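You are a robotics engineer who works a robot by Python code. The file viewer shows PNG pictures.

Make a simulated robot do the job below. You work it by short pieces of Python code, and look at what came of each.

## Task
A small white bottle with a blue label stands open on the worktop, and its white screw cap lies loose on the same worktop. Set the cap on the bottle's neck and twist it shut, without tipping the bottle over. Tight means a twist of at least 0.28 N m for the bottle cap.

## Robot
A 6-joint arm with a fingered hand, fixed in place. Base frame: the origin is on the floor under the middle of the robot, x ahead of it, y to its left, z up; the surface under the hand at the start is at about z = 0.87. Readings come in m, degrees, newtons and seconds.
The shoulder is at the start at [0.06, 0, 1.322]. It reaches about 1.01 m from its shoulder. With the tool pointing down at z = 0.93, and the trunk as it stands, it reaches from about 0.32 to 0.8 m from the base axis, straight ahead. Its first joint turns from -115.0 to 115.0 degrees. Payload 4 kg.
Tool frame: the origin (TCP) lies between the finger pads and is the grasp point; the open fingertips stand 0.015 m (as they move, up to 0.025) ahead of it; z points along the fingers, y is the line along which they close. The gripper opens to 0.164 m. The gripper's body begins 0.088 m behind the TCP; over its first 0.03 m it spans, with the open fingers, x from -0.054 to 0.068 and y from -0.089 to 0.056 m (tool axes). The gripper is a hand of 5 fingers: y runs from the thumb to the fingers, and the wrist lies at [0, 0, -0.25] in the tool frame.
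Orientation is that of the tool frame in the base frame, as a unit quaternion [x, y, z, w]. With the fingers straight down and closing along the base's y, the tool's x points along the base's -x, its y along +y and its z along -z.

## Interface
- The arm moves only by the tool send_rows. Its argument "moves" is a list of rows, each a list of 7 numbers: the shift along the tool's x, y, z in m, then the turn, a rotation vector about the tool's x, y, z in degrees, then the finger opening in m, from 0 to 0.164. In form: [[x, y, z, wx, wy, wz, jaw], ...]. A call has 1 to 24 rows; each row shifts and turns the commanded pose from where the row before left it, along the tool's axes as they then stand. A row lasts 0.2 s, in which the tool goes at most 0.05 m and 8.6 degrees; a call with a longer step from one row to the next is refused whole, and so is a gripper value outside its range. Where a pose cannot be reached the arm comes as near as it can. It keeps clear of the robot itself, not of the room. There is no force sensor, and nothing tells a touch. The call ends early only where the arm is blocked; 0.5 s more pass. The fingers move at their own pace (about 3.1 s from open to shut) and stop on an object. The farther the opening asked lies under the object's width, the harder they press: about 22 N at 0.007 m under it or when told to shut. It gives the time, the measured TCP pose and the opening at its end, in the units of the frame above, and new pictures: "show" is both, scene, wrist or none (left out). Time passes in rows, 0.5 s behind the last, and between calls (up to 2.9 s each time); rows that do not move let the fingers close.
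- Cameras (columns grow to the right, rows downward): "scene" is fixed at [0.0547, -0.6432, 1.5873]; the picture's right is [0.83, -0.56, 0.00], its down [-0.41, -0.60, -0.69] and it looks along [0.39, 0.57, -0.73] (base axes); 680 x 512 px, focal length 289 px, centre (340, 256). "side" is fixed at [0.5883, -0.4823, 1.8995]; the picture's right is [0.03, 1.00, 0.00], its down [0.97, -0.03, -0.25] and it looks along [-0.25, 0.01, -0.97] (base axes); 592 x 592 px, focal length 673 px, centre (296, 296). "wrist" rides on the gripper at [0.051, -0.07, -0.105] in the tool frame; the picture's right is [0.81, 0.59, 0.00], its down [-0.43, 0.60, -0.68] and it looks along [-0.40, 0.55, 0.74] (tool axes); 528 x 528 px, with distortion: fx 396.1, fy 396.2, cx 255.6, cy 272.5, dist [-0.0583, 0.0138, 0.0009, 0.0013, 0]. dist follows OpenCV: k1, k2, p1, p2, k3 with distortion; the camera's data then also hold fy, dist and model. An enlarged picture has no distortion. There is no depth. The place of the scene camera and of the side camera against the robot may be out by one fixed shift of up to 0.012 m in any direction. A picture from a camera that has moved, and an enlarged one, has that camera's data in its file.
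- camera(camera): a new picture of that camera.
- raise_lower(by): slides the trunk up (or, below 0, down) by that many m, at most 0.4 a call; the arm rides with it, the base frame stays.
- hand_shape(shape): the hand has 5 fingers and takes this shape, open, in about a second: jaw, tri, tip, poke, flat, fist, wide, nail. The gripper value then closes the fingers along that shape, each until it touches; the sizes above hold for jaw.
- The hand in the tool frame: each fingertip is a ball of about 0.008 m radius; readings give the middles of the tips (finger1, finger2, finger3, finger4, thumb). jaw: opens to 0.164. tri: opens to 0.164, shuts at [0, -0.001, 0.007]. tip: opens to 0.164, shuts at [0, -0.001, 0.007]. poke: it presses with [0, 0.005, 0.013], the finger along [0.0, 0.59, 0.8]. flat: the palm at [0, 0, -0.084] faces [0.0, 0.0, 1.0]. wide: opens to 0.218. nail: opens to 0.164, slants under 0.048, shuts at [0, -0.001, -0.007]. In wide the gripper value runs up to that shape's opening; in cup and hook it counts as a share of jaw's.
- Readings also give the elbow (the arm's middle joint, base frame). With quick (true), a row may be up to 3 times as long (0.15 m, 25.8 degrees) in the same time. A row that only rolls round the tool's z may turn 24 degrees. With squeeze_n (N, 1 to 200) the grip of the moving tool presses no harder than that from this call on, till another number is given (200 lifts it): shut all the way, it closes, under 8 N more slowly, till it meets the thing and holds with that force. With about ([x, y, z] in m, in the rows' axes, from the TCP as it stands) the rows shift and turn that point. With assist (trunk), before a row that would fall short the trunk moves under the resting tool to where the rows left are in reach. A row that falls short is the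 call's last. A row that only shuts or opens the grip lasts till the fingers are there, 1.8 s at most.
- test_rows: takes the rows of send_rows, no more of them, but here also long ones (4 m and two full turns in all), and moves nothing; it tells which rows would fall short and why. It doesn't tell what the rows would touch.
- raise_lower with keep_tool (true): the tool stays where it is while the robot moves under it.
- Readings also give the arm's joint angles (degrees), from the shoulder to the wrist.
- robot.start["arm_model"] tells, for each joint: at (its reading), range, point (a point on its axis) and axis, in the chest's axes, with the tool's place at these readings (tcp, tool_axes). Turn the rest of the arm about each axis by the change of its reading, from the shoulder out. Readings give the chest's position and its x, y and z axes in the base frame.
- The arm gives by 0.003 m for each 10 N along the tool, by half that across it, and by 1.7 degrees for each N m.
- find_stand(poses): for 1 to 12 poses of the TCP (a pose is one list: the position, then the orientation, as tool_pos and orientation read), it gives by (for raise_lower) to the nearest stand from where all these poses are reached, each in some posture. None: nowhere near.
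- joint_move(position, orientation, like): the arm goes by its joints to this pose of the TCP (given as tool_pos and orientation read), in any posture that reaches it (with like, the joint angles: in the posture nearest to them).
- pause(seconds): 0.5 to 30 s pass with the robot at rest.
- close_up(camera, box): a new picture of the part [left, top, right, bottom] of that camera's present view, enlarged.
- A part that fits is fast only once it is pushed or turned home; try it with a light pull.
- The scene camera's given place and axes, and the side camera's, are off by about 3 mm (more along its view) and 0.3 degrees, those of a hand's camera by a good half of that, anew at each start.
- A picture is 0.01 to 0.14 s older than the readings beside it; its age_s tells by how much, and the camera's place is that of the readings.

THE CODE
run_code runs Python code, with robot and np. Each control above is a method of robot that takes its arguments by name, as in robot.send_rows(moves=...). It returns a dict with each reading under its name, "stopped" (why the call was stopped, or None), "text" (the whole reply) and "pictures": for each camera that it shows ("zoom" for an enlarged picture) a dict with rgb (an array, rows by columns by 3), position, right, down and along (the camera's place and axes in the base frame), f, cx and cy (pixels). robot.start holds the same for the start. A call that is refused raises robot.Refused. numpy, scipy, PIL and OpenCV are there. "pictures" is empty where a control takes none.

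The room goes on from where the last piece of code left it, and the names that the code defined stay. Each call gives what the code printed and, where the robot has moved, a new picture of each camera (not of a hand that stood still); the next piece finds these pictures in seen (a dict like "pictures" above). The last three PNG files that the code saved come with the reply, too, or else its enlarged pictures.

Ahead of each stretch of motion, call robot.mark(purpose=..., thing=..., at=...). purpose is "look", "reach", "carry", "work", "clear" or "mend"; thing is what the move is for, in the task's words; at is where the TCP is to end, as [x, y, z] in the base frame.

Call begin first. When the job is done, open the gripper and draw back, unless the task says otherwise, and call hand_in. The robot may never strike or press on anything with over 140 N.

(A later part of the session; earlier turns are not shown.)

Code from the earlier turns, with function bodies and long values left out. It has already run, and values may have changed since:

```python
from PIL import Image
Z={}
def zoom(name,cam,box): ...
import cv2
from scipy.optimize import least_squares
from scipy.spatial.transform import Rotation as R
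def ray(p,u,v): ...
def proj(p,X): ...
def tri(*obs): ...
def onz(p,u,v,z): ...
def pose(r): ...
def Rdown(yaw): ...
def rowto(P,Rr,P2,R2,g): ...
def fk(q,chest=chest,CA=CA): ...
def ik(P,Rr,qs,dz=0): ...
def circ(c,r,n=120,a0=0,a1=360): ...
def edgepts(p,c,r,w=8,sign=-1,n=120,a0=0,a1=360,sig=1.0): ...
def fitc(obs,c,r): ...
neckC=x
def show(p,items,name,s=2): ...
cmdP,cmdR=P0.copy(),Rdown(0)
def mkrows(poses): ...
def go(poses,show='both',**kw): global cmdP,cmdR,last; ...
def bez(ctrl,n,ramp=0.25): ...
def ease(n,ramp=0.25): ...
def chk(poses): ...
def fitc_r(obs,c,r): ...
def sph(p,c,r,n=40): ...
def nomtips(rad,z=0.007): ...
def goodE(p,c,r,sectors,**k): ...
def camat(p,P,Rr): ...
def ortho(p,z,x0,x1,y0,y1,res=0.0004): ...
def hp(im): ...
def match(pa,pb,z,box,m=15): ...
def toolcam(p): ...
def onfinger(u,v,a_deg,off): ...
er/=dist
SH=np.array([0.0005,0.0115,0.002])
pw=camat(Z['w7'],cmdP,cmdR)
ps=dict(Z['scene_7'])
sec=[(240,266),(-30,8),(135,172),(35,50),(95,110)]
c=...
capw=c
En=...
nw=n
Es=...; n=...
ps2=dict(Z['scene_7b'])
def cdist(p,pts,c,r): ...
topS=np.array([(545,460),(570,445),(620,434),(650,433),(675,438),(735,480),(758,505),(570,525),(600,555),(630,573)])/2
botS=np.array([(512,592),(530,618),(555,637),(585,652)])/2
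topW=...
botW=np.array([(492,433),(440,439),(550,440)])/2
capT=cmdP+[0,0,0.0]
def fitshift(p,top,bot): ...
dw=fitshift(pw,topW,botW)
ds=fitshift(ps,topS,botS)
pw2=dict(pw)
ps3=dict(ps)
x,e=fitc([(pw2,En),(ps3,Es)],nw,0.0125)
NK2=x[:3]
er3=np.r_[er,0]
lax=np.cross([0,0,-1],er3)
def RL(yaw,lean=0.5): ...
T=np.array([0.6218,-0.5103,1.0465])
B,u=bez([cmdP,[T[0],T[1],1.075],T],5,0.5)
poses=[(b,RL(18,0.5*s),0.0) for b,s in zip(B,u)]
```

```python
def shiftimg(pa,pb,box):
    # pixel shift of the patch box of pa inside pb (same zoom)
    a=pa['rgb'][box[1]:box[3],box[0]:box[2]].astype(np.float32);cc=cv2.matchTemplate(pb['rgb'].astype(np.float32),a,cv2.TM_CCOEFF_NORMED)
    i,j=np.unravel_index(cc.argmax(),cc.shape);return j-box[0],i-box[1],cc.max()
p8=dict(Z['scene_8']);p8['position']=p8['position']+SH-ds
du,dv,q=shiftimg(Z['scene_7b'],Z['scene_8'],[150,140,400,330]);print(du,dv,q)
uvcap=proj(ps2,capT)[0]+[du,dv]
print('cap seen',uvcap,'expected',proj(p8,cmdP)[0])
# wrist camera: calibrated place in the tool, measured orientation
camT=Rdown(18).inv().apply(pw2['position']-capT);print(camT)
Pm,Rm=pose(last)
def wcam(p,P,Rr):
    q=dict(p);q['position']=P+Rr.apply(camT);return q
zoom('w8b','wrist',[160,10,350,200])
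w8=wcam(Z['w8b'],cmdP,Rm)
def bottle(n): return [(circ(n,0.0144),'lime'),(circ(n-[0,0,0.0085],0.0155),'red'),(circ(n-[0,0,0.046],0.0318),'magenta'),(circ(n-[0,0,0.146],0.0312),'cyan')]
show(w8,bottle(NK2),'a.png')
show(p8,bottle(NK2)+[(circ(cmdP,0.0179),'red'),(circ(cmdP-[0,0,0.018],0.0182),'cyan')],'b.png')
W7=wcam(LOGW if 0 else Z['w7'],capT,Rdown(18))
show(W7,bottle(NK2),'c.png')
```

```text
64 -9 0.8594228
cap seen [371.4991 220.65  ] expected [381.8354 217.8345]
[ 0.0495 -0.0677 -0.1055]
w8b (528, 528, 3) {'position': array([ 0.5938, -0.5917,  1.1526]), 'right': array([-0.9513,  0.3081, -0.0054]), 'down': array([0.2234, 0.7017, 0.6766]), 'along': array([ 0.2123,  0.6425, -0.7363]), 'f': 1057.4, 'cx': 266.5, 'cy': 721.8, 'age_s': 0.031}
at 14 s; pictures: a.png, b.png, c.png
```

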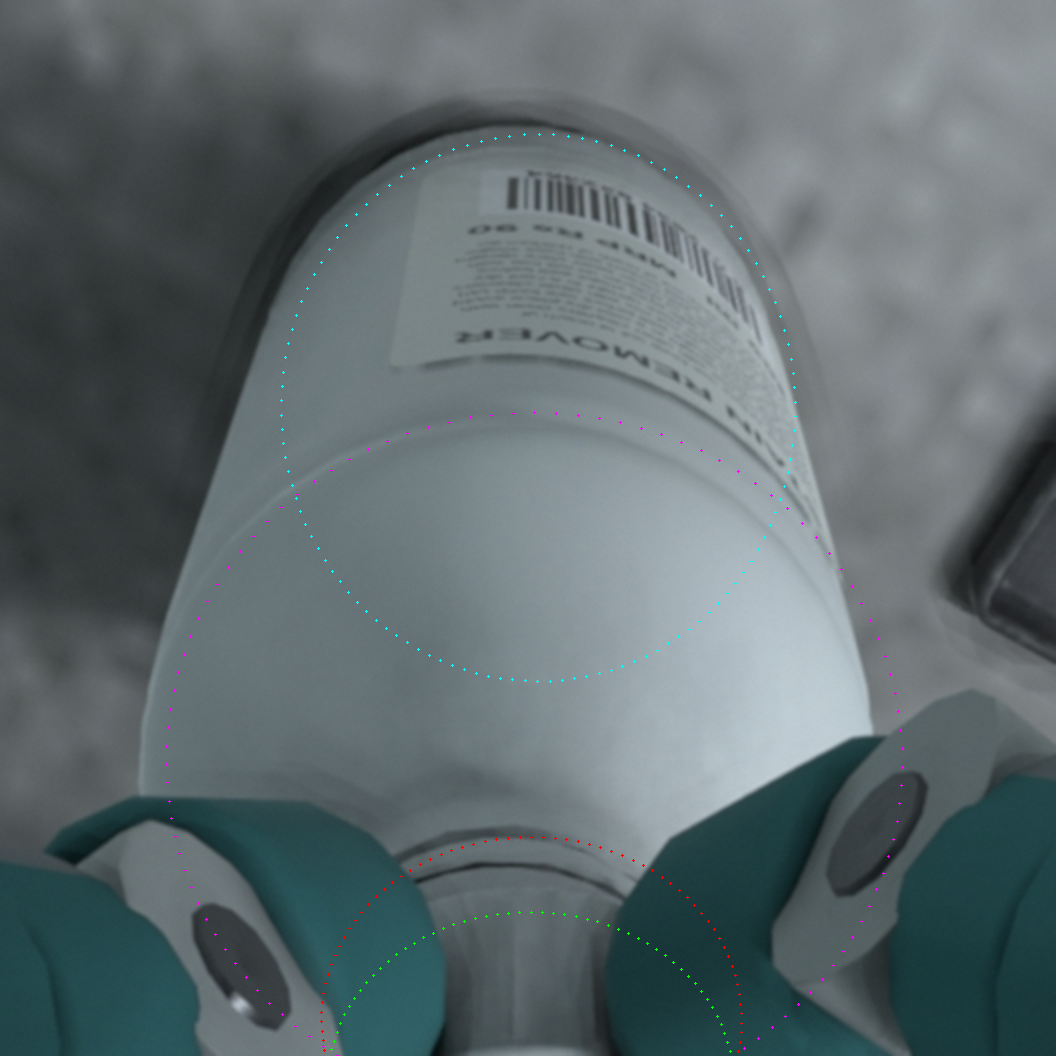

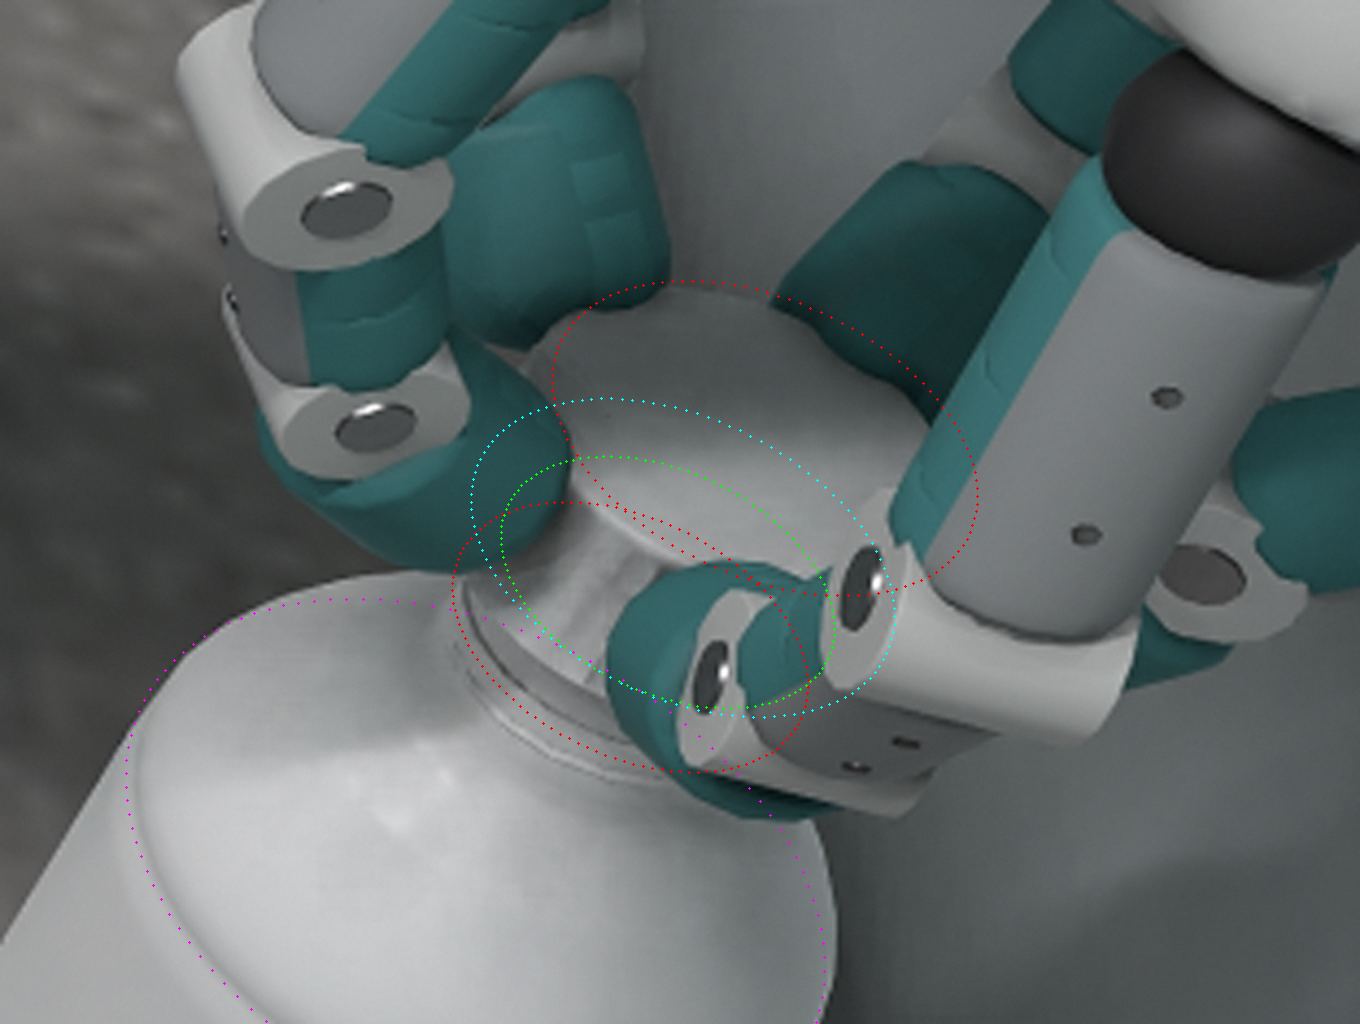

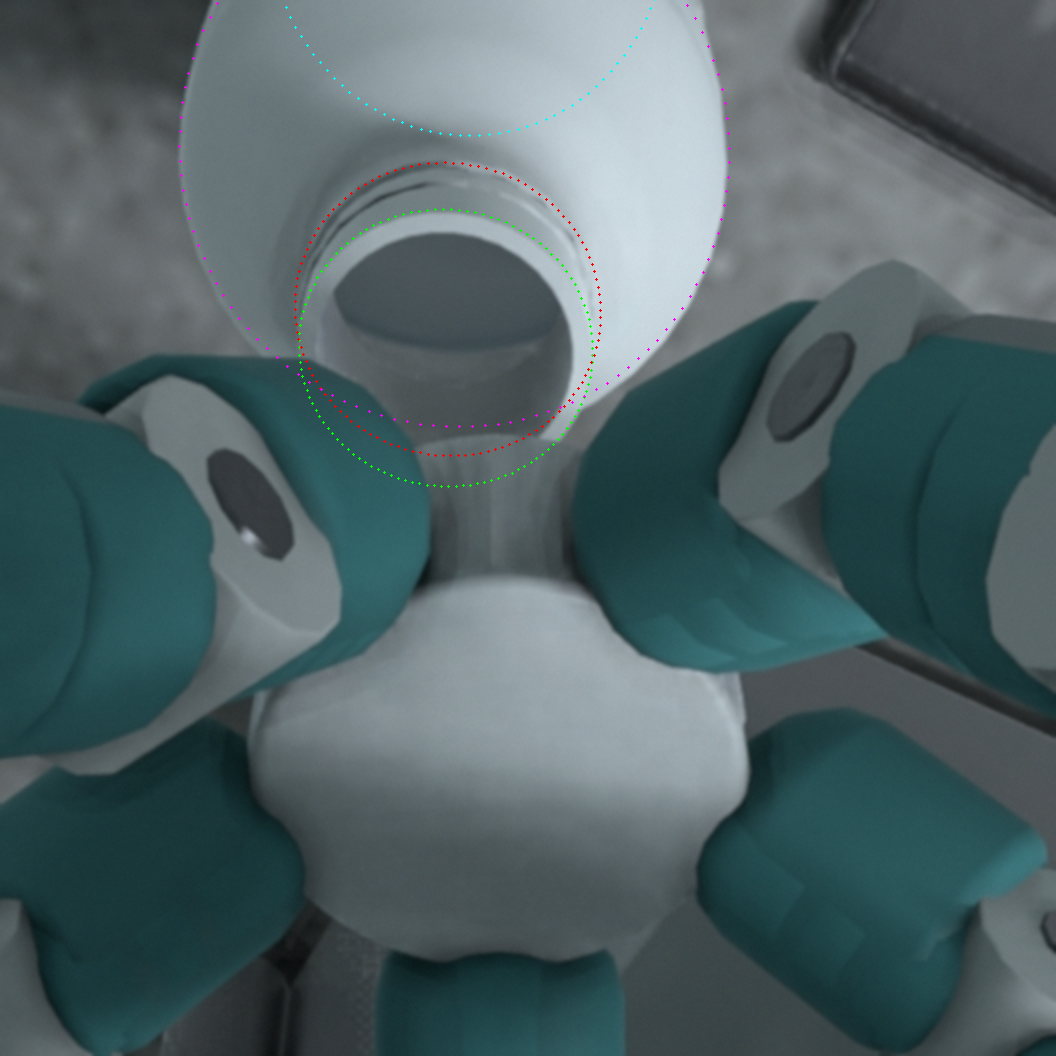

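```python
def measure(tag,show_=True):
    global w8,p8
    Pm,Rm=pose(last)
    zoom('w_'+tag,'wrist',[160,10,350,200]);zoom('s_'+tag,'scene',[478,268,530,307])
    p8=dict(Z['s_'+tag]);p8['position']=p8['position']+SH-ds
    du,dv,q=shiftimg(Z['scene_7b'],Z['s_'+tag],[150,140,400,330])
    uvcap=proj(ps2,capT)[0]+[du,dv];print('cap seen',uvcap,q)
    for z in (cmdP[2]-0.001,cmdP[2],cmdP[2]+0.001): print(' cap at z',round(z,4),(onz(p8,*uvcap,z)-NK2)*1000)
    w8=wcam(Z['w_'+tag],np.r_[NK2[:2],cmdP[2]],Rm)
    show(w8,bottle(NK2),'a.png')
    show(p8,bottle(NK2)+[(circ(np.r_[NK2[:2],cmdP[2]],0.0179),'red'),(circ(np.r_[NK2[:2],cmdP[2]-0.018],0.0182),'cyan')],'b.png')
T=cmdP+[0.0021,-0.0008,-0.003]
r=go([(cmdP+(T-cmdP)*[0.7,0.7,0.4],cmdR,0.0),(T,cmdR,0.0)])
measure('9')
```

```text
clock: 15.5
tool_pos: [0.6236, -0.5117, 1.0443]
orientation: [-0.157, 0.988, -0.001, 0.002]
finger_gap: 0.0319
shape: jaw
fingertips: [[0.0223, -0.0071, 0.0059], [0.0132, 0.0187, 0.0067], [-0.0142, 0.0193, 0.0059], [-0.0227, -0.0075, 0.0062], [-0.0002, -0.0232, 0.0056]]
joint angles: [42.3, 78.7, 0.0, 24.8, 0.1, 76.0, -150.4]
elbow: [0.3218, -0.2358, 1.3538]
joints allow a turn about the tool's z of: [320.0, -20.0]
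trunk travel left (down, up): [-0.85, 0.14]
chest position: [0.0026, -0.0025, 1.3215]
chest axes: [[1.0, 0.0, -0.0018], [0.0, 1.0, 0.0012], [0.0018, -0.0012, 1.0]]
stopped None | meas-cmd mm [-0.3 -0.6  0.8] deg [0.26 0.13 0.06]
w_9 (528, 528, 3) {'position': array([ 0.596 , -0.593 ,  1.1492]), 'right': array([-0.9516,  0.3072, -0.0059]), 'down': array([0.2224, 0.7019, 0.6767]), 'along': array([ 0.212 ,  0.6426, -0.7363]), 'f': 1057.4, 'cx': 266.5, 'cy': 721.8, 'age_s': 0.041}
s_9 (512, 680, 3) {'position': array([ 0.0547, -0.6432,  1.5873]), 'right': array([ 0.8252, -0.5649,  0.    ]), 'down': array([-0.4115, -0.6012, -0.685 ]), 'along': array([ 0.3869,  0.5652, -0.7286]), 'f': 3783.3, 'cx': -1804.6, 'cy': -155.9, 'age_s': 0.045}
cap seen [377.4991 227.65  ] 0.85864484
 cap at z 1.0425 [ 1.4496  0.1406 17.6724]
 cap at z 1.0435 [ 0.4207 -0.083  18.6724]
 cap at z 1.0445 [-0.6082 -0.3066 19.6724]
at 16 s; pictures: scene, wrist, side, s_9.png, a.png, b.png
```

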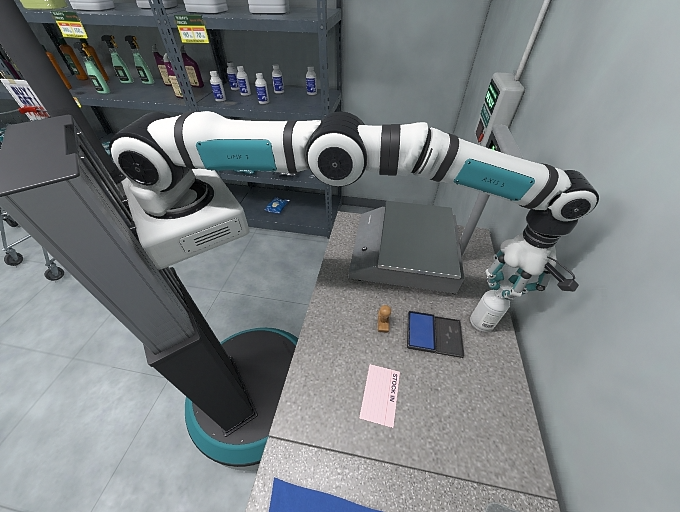

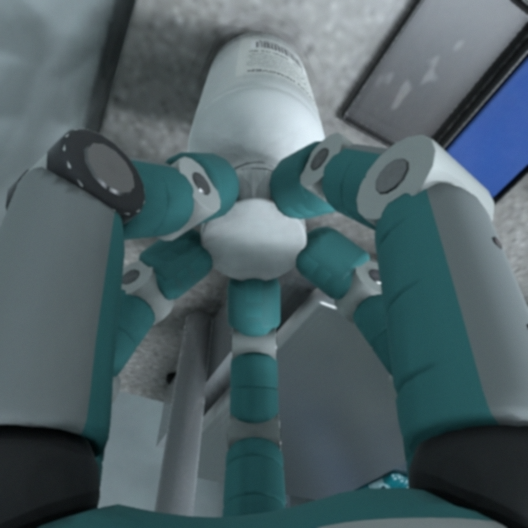

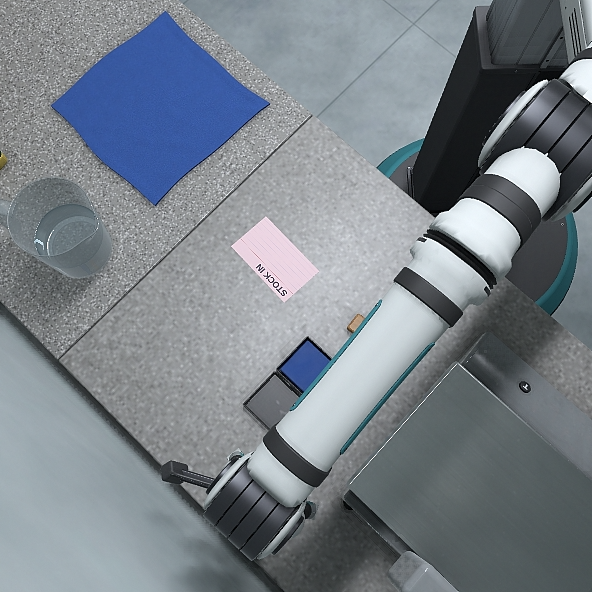

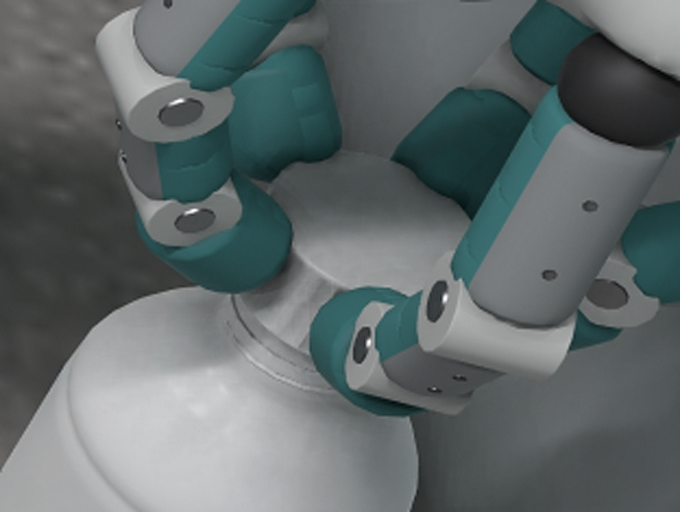

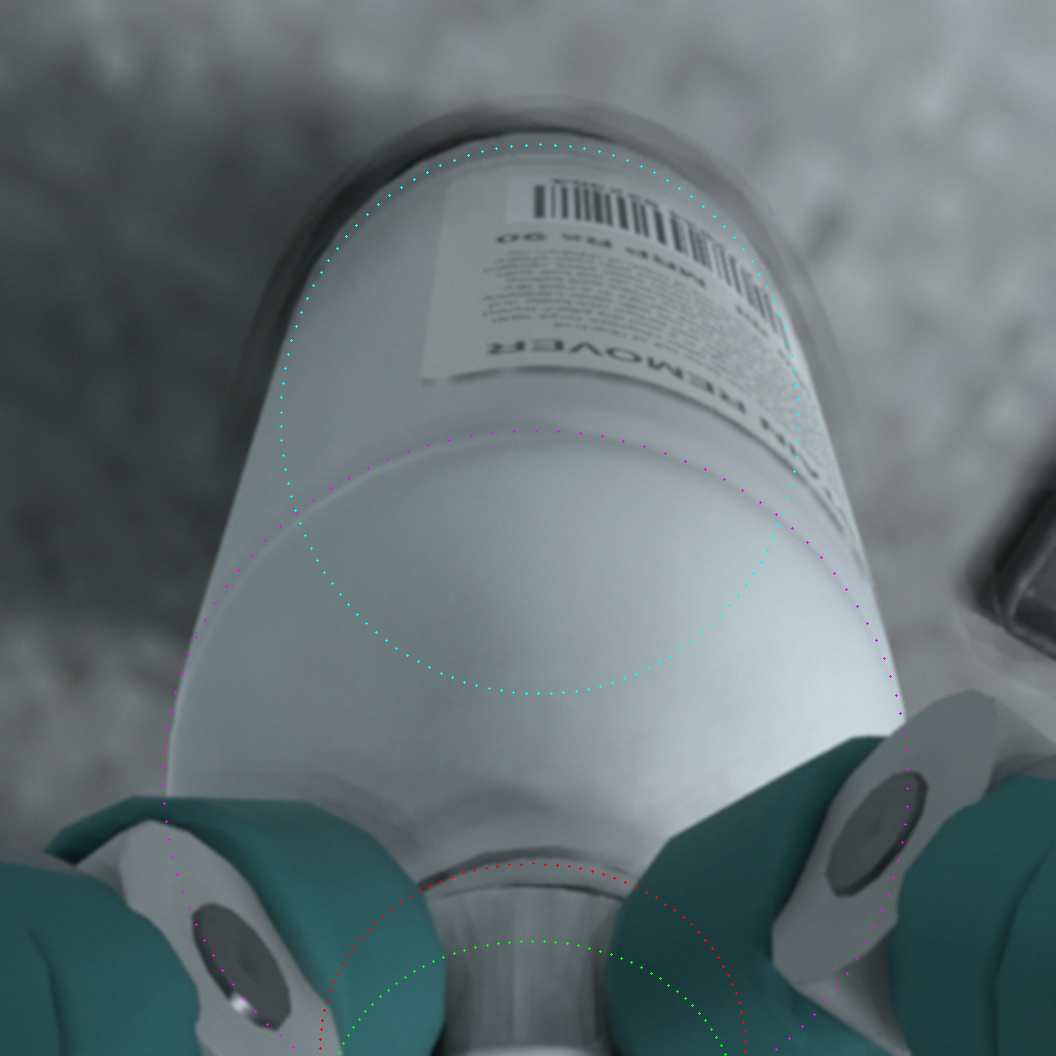

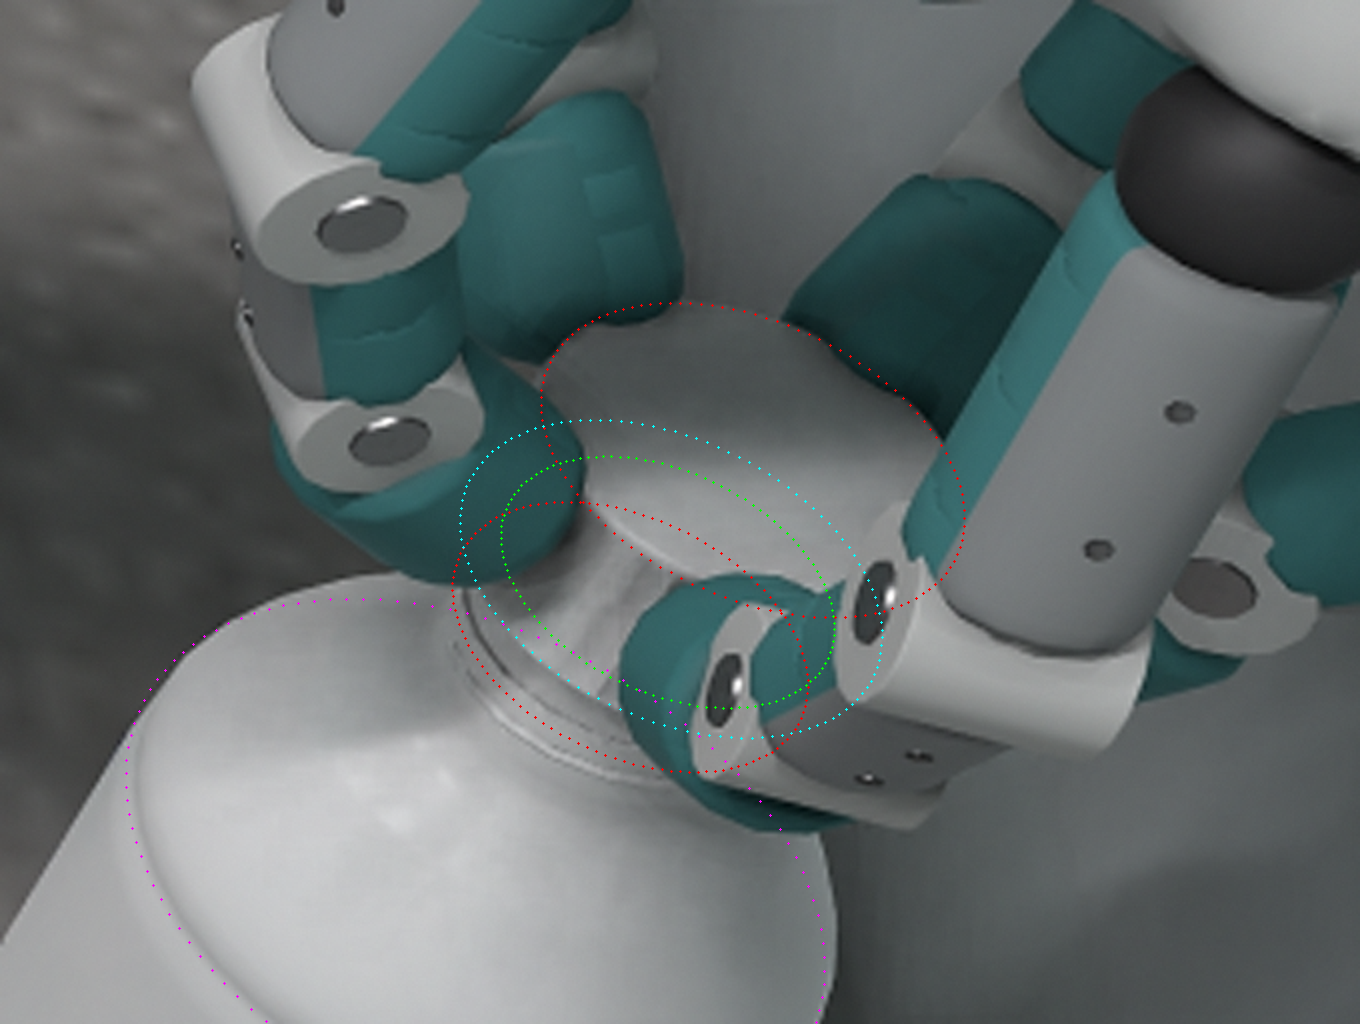

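```python
XY=cmdP[:2]+[0.0,-0.0003]
r=go([(np.r_[XY,z],cmdR,0.0) for z in (1.040,1.036,1.033,1.031,1.030)])
measure('10')
```

```text
clock: 16.7
tool_pos: [0.6229, -0.5109, 1.036]
orientation: [-0.157, 0.988, -0.003, 0.003]
finger_gap: 0.0321
shape: jaw
fingertips: [[0.0208, -0.0064, 0.0055], [0.0132, 0.0187, 0.0067], [-0.0142, 0.0193, 0.0059], [-0.0227, -0.0075, 0.0062], [-0.0002, -0.0232, 0.0056]]
joint angles: [42.4, 80.5, 0.0, 22.8, 0.1, 76.2, -150.5]
elbow: [0.3224, -0.2393, 1.3387]
joints allow a turn about the tool's z of: [320.0, -20.0]
trunk travel left (down, up): [-0.85, 0.14]
chest position: [0.0024, -0.0009, 1.3222]
chest axes: [[1.0, 0.0, -0.001], [0.0, 1.0, 0.0004], [0.001, -0.0004, 1.0]]
stopped None | meas-cmd mm [-1.   0.5  6. ] deg [ 0.05 -0.02  0.06]
w_10 (528, 528, 3) {'position': array([ 0.5953, -0.5919,  1.1407]), 'right': array([-0.9514,  0.3078, -0.0075]), 'down': array([0.2221, 0.7025, 0.6761]), 'along': array([ 0.2134,  0.6416, -0.7368]), 'f': 1057.4, 'cx': 266.5, 'cy': 721.8, 'age_s': 0.053}
s_10 (512, 680, 3) {'position': array([ 0.0547, -0.6432,  1.5873]), 'right': array([ 0.8252, -0.5649,  0.    ]), 'down': array([-0.4115, -0.6012, -0.685 ]), 'along': array([ 0.3869,  0.5652, -0.7286]), 'f': 3783.3, 'cx': -1804.6, 'cy': -155.9, 'age_s': 0.024}
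cap seen [366.4991 251.65  ] 0.8460745
 cap at z 1.029 [8.6861 0.9532 4.1724]
 cap at z 1.03 [7.669  0.7335 5.1724]
 cap at z 1.031 [6.6519 0.5138 6.1724]
at 17 s; pictures: scene, wrist, side, s_10.png, a.png, b.png
```

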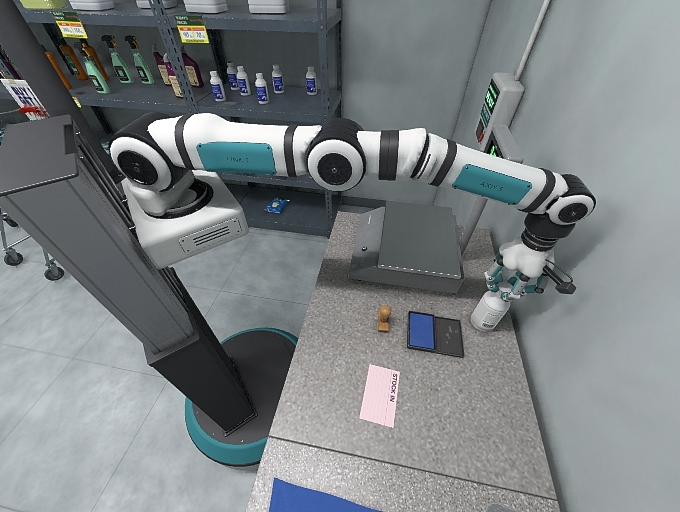

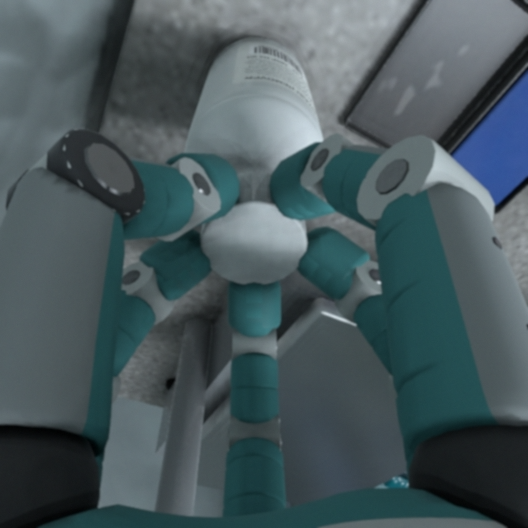

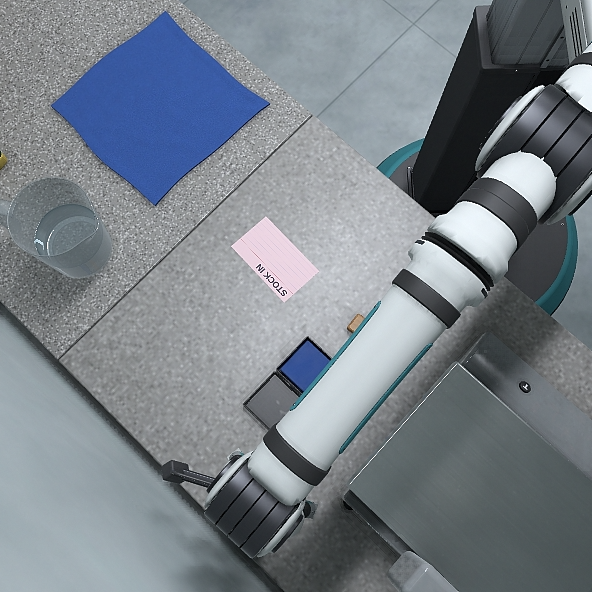

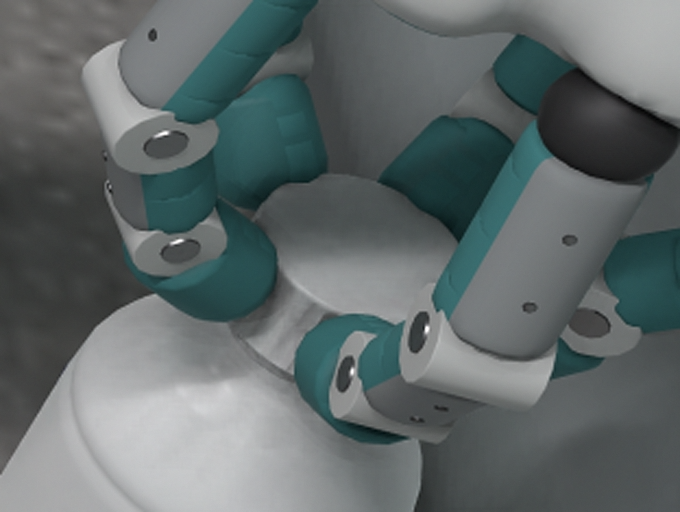

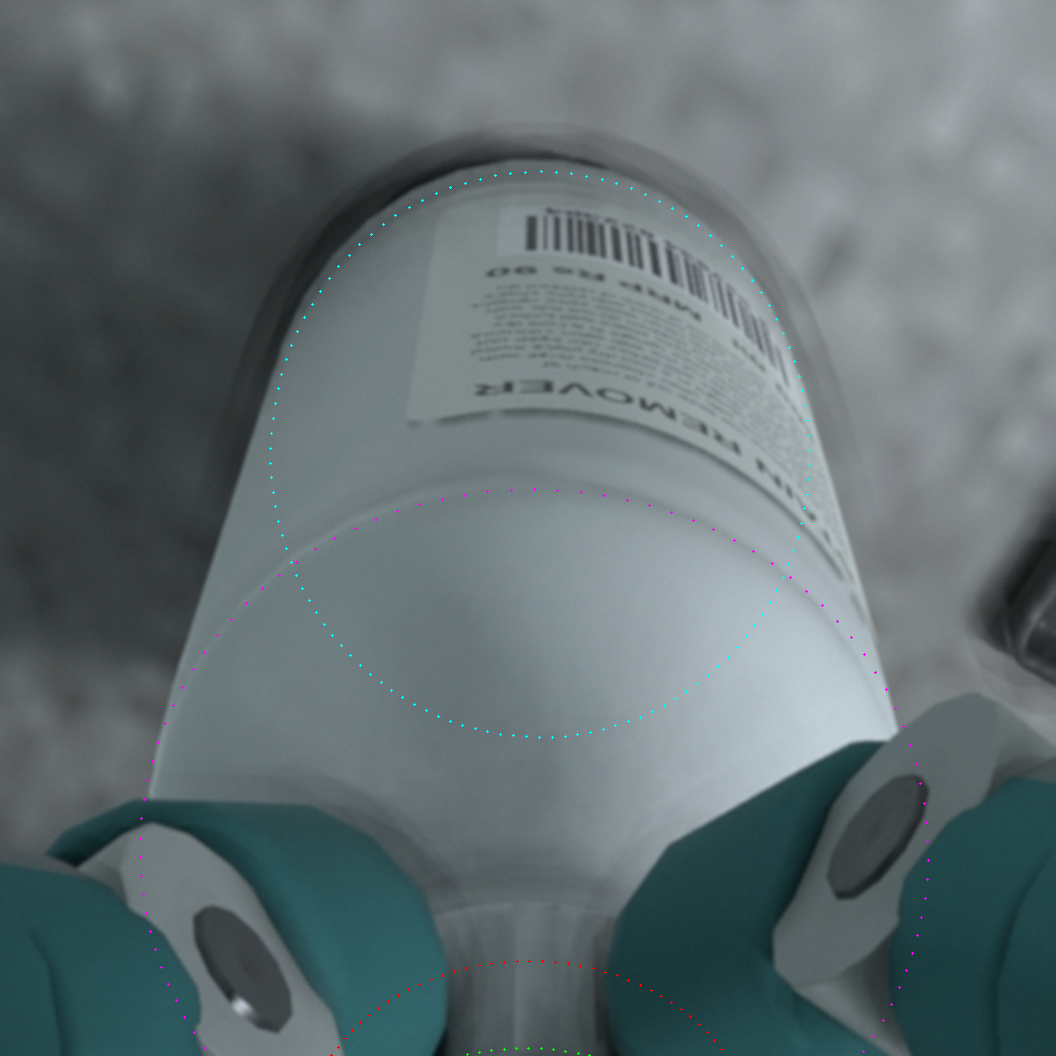

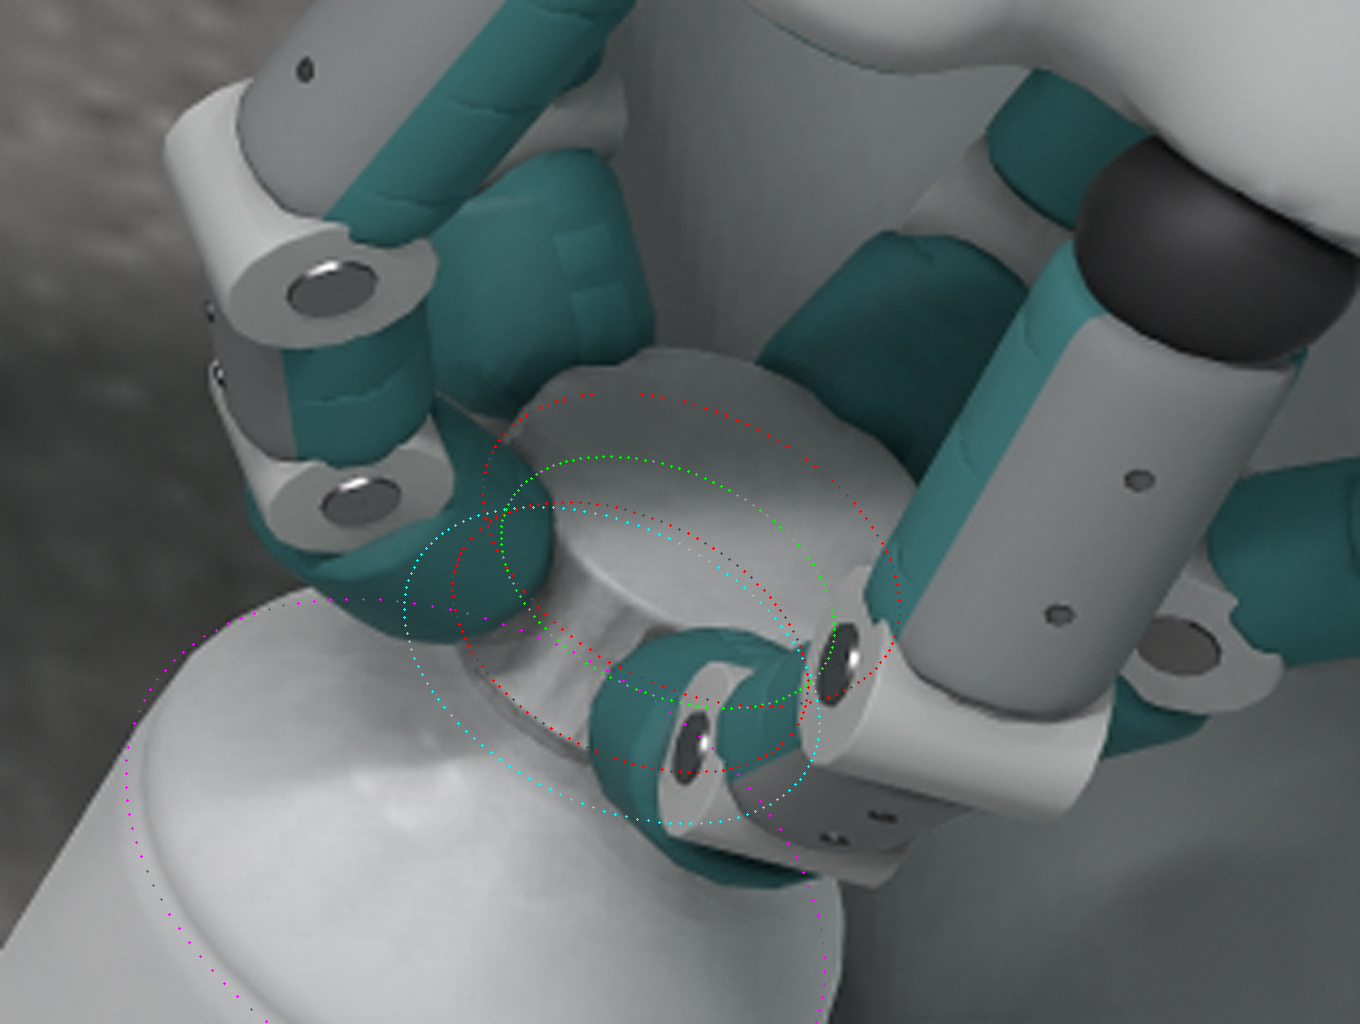

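```python
zoom('b_ref','scene',[455,275,535,335])
YAW=18.0
def twist(deg,n,z=None,ramp=0.3,g=0.0,**kw):
    global YAW
    u=ease(n,ramp);P=cmdP.copy();P2=P.copy()
    if z is not None: P2[2]=z
    poses=[(P+(P2-P)*s,RL(YAW-deg*s),g) for s in u]
    r=go(poses,**kw);YAW-=deg;return r
robot.mark(purpose='work',thing='white screw cap',at=cmdP.tolist())
r=twist(60,5,squeeze_n=22)
zoom('b_1','scene',[455,275,535,335])
```

```text
b_ref (512, 680, 3) {'position': array([ 0.0547, -0.6432,  1.5873]), 'right': array([ 0.8252, -0.5649,  0.    ]), 'down': array([-0.4115, -0.6012, -0.685 ]), 'along': array([ 0.3869,  0.5652, -0.7286]), 'f': 2459.1, 'cx': -977.5, 'cy': -160.5, 'age_s': 0.024}
clock: 18.0
tool_pos: [0.6227, -0.512, 1.0338]
orientation: [0.358, 0.934, -0.002, 0.002]
finger_gap: 0.0328
shape: jaw
fingertips: [[0.0213, -0.0068, 0.0051], [0.0132, 0.018, 0.0053], [-0.0135, 0.0186, 0.0046], [-0.0228, -0.0065, 0.006], [0.0005, -0.0225, 0.005]]
joint angles: [42.3, 81.2, 0.0, 21.6, -0.1, 76.8, -90.3]
elbow: [0.3206, -0.2379, 1.3368]
joints allow a turn about the tool's z of: [260.0, -80.0]
trunk travel left (down, up): [-0.85, 0.14]
chest position: [0.0028, -0.0012, 1.322]
chest axes: [[1.0, 0.0, -0.0014], [0.0, 1.0, 0.0007], [0.0014, -0.0007, 1.0]]
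stopped None | meas-cmd mm [-1.2 -0.6  3.8] deg [0.04 0.24 0.06]
b_1 (512, 680, 3) {'position': array([ 0.0547, -0.6432,  1.5873]), 'right': array([ 0.8252, -0.5649,  0.    ]), 'down': array([-0.4115, -0.6012, -0.685 ]), 'along': array([ 0.3869,  0.5652, -0.7286]), 'f': 2459.1, 'cx': -977.5, 'cy': -160.5, 'age_s': 0.035}
at 18 s; pictures: scene, wrist, side, b_ref.png, b_1.png
```

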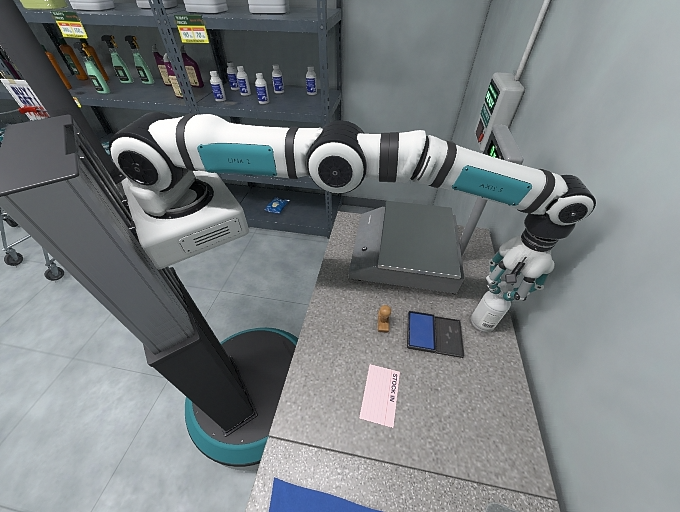

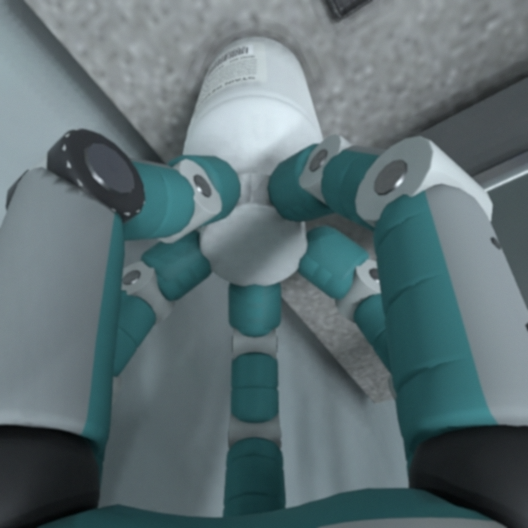

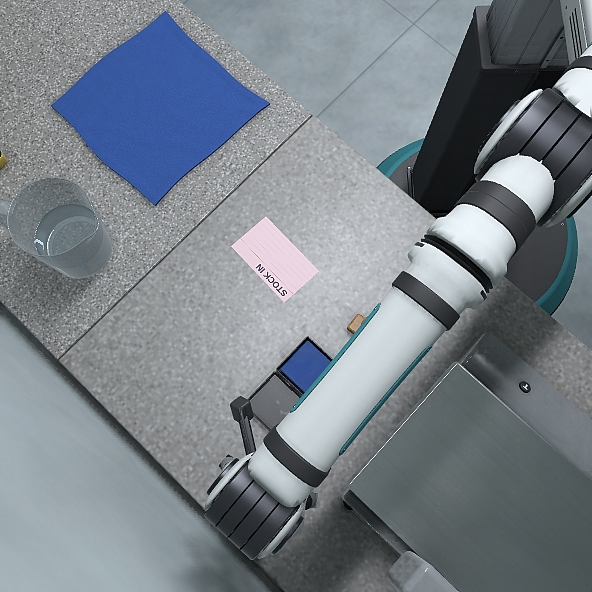

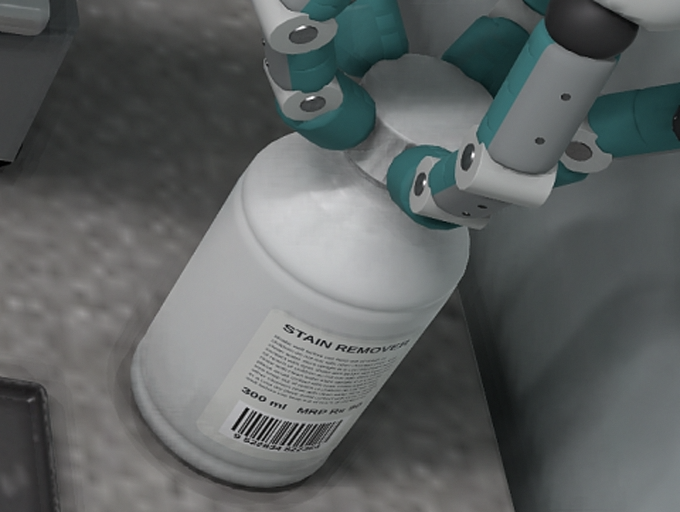

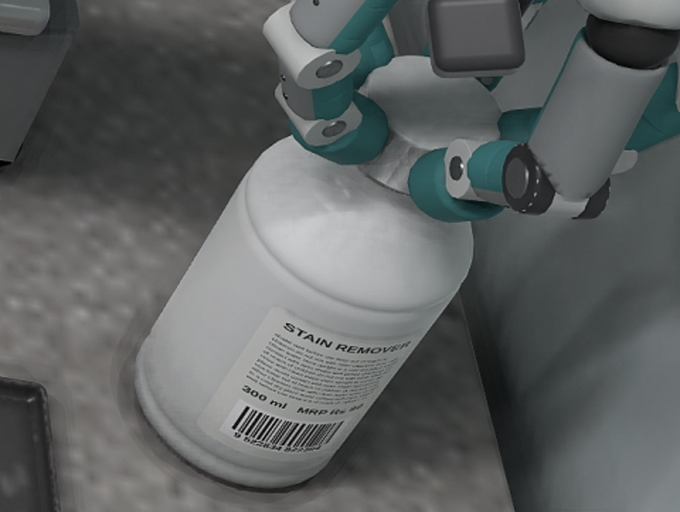

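```python
r=twist(178,12,z=1.0295,ramp=0.25)
zoom('b_2','scene',[455,275,535,335])
zoom('w_2','wrist',[150,130,370,350])
```

```text
clock: 20.9
tool_pos: [0.6225, -0.5108, 1.0315]
orientation: [0.939, -0.343, 0.005, 0.004]
finger_gap: 0.0327
shape: jaw
fingertips: [[0.0208, -0.0065, 0.0055], [0.0131, 0.0178, 0.0056], [-0.0148, 0.0184, 0.0051], [-0.0219, -0.0068, 0.0054], [0.0005, -0.0225, 0.005]]
joint angles: [42.2, 80.1, 0.0, 24.0, -0.1, 75.2, 88.0]
elbow: [0.324, -0.241, 1.3435]
joints allow a turn about the tool's z of: [80.0, -260.0]
trunk travel left (down, up): [-0.85, 0.14]
chest position: [0.0018, -0.0001, 1.3208]
chest axes: [[1.0, 0.0, -0.0015], [0.0, 1.0, 0.001], [0.0015, -0.001, 1.0]]
stopped None | meas-cmd mm [-1.4  0.6  2. ] deg [-0.29 -0.01 -0.13]
b_2 (512, 680, 3) {'position': array([ 0.0547, -0.6432,  1.5873]), 'right': array([ 0.8252, -0.5649,  0.    ]), 'down': array([-0.4115, -0.6012, -0.685 ]), 'along': array([ 0.3869,  0.5652, -0.7286]), 'f': 2459.1, 'cx': -977.5, 'cy': -160.5, 'age_s': 0.04}
w_2 (528, 528, 3) {'position': array([ 0.7063, -0.49  ,  1.137 ]), 'right': array([ 0.2388, -0.9711,  0.0096]), 'down': array([-0.7179, -0.1698,  0.6751]), 'along': array([-0.654 , -0.1681, -0.7377]), 'f': 938.9, 'cx': 253.8, 'cy': 342.6, 'age_s': 0.036}
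at 21 s; pictures: scene, wrist, side, b_2.png, w_2.png
```

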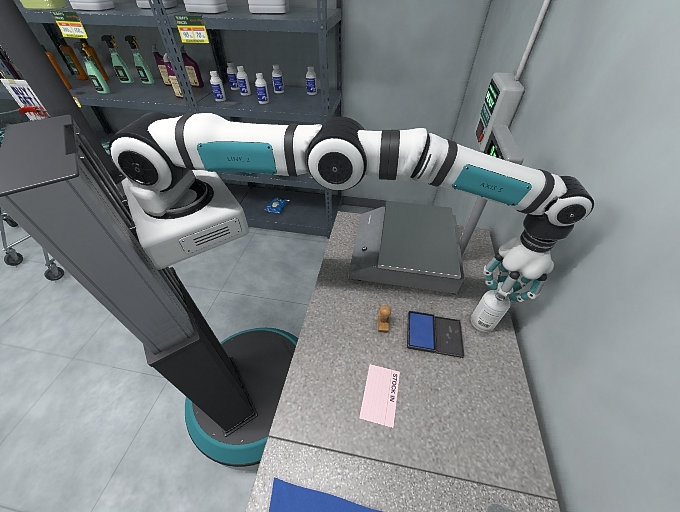

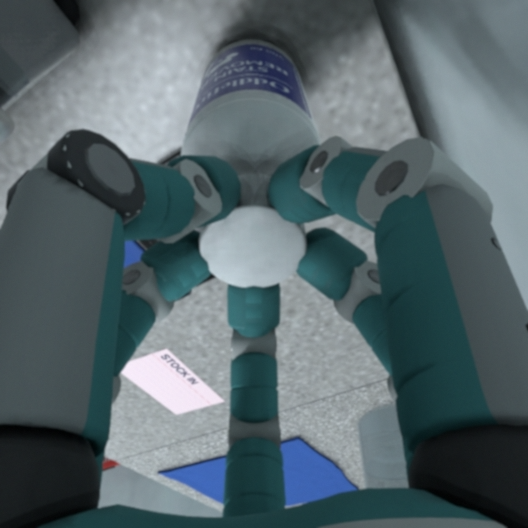

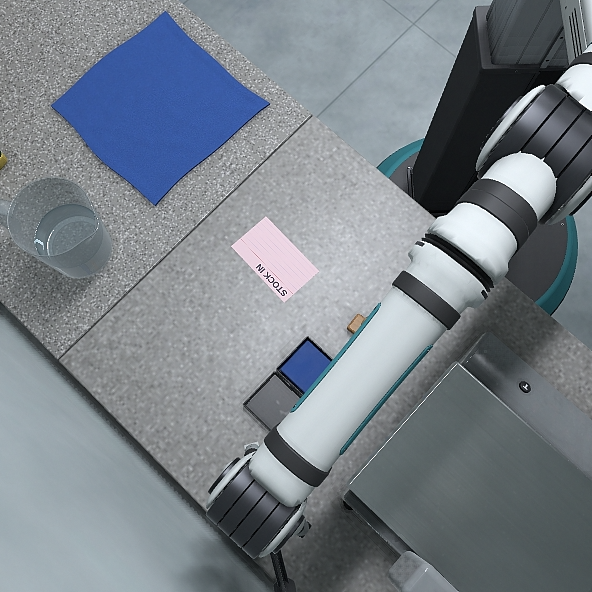

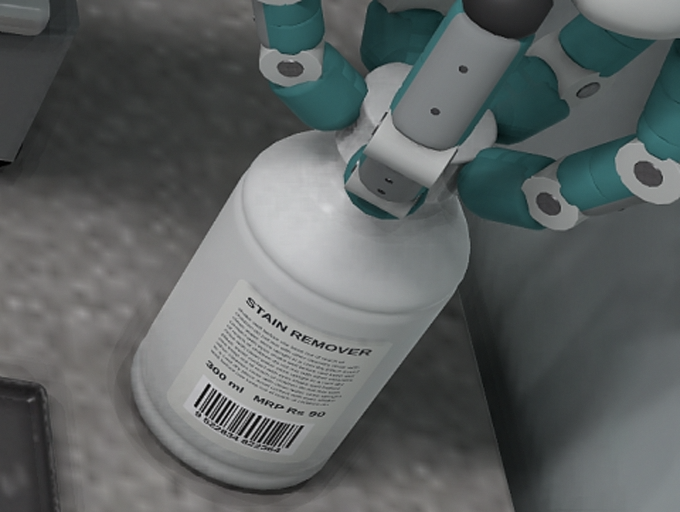

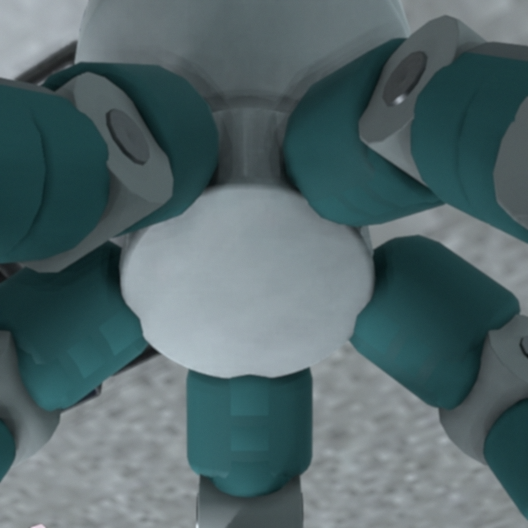

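```python
def scam(p):
    q=dict(p);q['position']=q['position']+SH-ds;return q
def unwrap(p,c=None,r=0.0316):
    c=NK2 if c is None else c
    az=np.radians(np.arange(130,270,0.25));zs=np.arange(0.975,0.885,-0.00015)
    A_,Z_=np.meshgrid(az,zs)
    X=np.stack([c[0]+r*np.cos(A_),c[1]+r*np.sin(A_),Z_],-1).reshape(-1,3)
    uv=proj(scam(p),X).reshape(*A_.shape,2).astype(np.float32)-.5
    return cv2.remap(p['rgb'],uv[...,0],uv[...,1],cv2.INTER_CUBIC)
U0=unwrap(Z['scene_b'])
def turn(p):
    U=unwrap(p);g=lambda a:hp(a)
    a=g(U0)[100:520,260:420];cc=cv2.matchTemplate(g(U),a,cv2.TM_CCOEFF_NORMED);i,j=np.unravel_index(cc.argmax(),cc.shape)
    return dict(cw_deg=-(j-260)*0.25,dz_mm=-(i-100)*0.15,q=float(cc.max()))
for k in('b_ref','b_1','b_2'): print(k,turn(Z[k]))
Image.fromarray(np.hstack([U0,unwrap(Z['b_2'])])).save('a.png')
zoom('s_11','scene',[478,272,530,311])
p=scam(Z['s_11'])
show(p,bottle(NK2)+[(circ(np.r_[NK2[:2],1.035],0.0179),'red'),(circ(np.r_[NK2[:2],1.017],0.0182),'cyan')],'b.png')
```

```text
b_ref {'cw_deg': np.float64(-1.0), 'dz_mm': np.float64(0.6), 'q': 0.9169124960899353}
b_1 {'cw_deg': np.float64(-1.0), 'dz_mm': np.float64(0.8999999999999999), 'q': 0.80815190076828}
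b_2 {'cw_deg': np.float64(21.75), 'dz_mm': np.float64(0.3), 'q': 0.8925528526306152}
s_11 (512, 680, 3) {'position': array([ 0.0547, -0.6432,  1.5873]), 'right': array([ 0.8252, -0.5649,  0.    ]), 'down': array([-0.4115, -0.6012, -0.685 ]), 'along': array([ 0.3869,  0.5652, -0.7286]), 'f': 3783.3, 'cx': -1804.6, 'cy': -208.2, 'age_s': 0.04}
at 21 s; pictures: a.png, s_11.png, b.png
```

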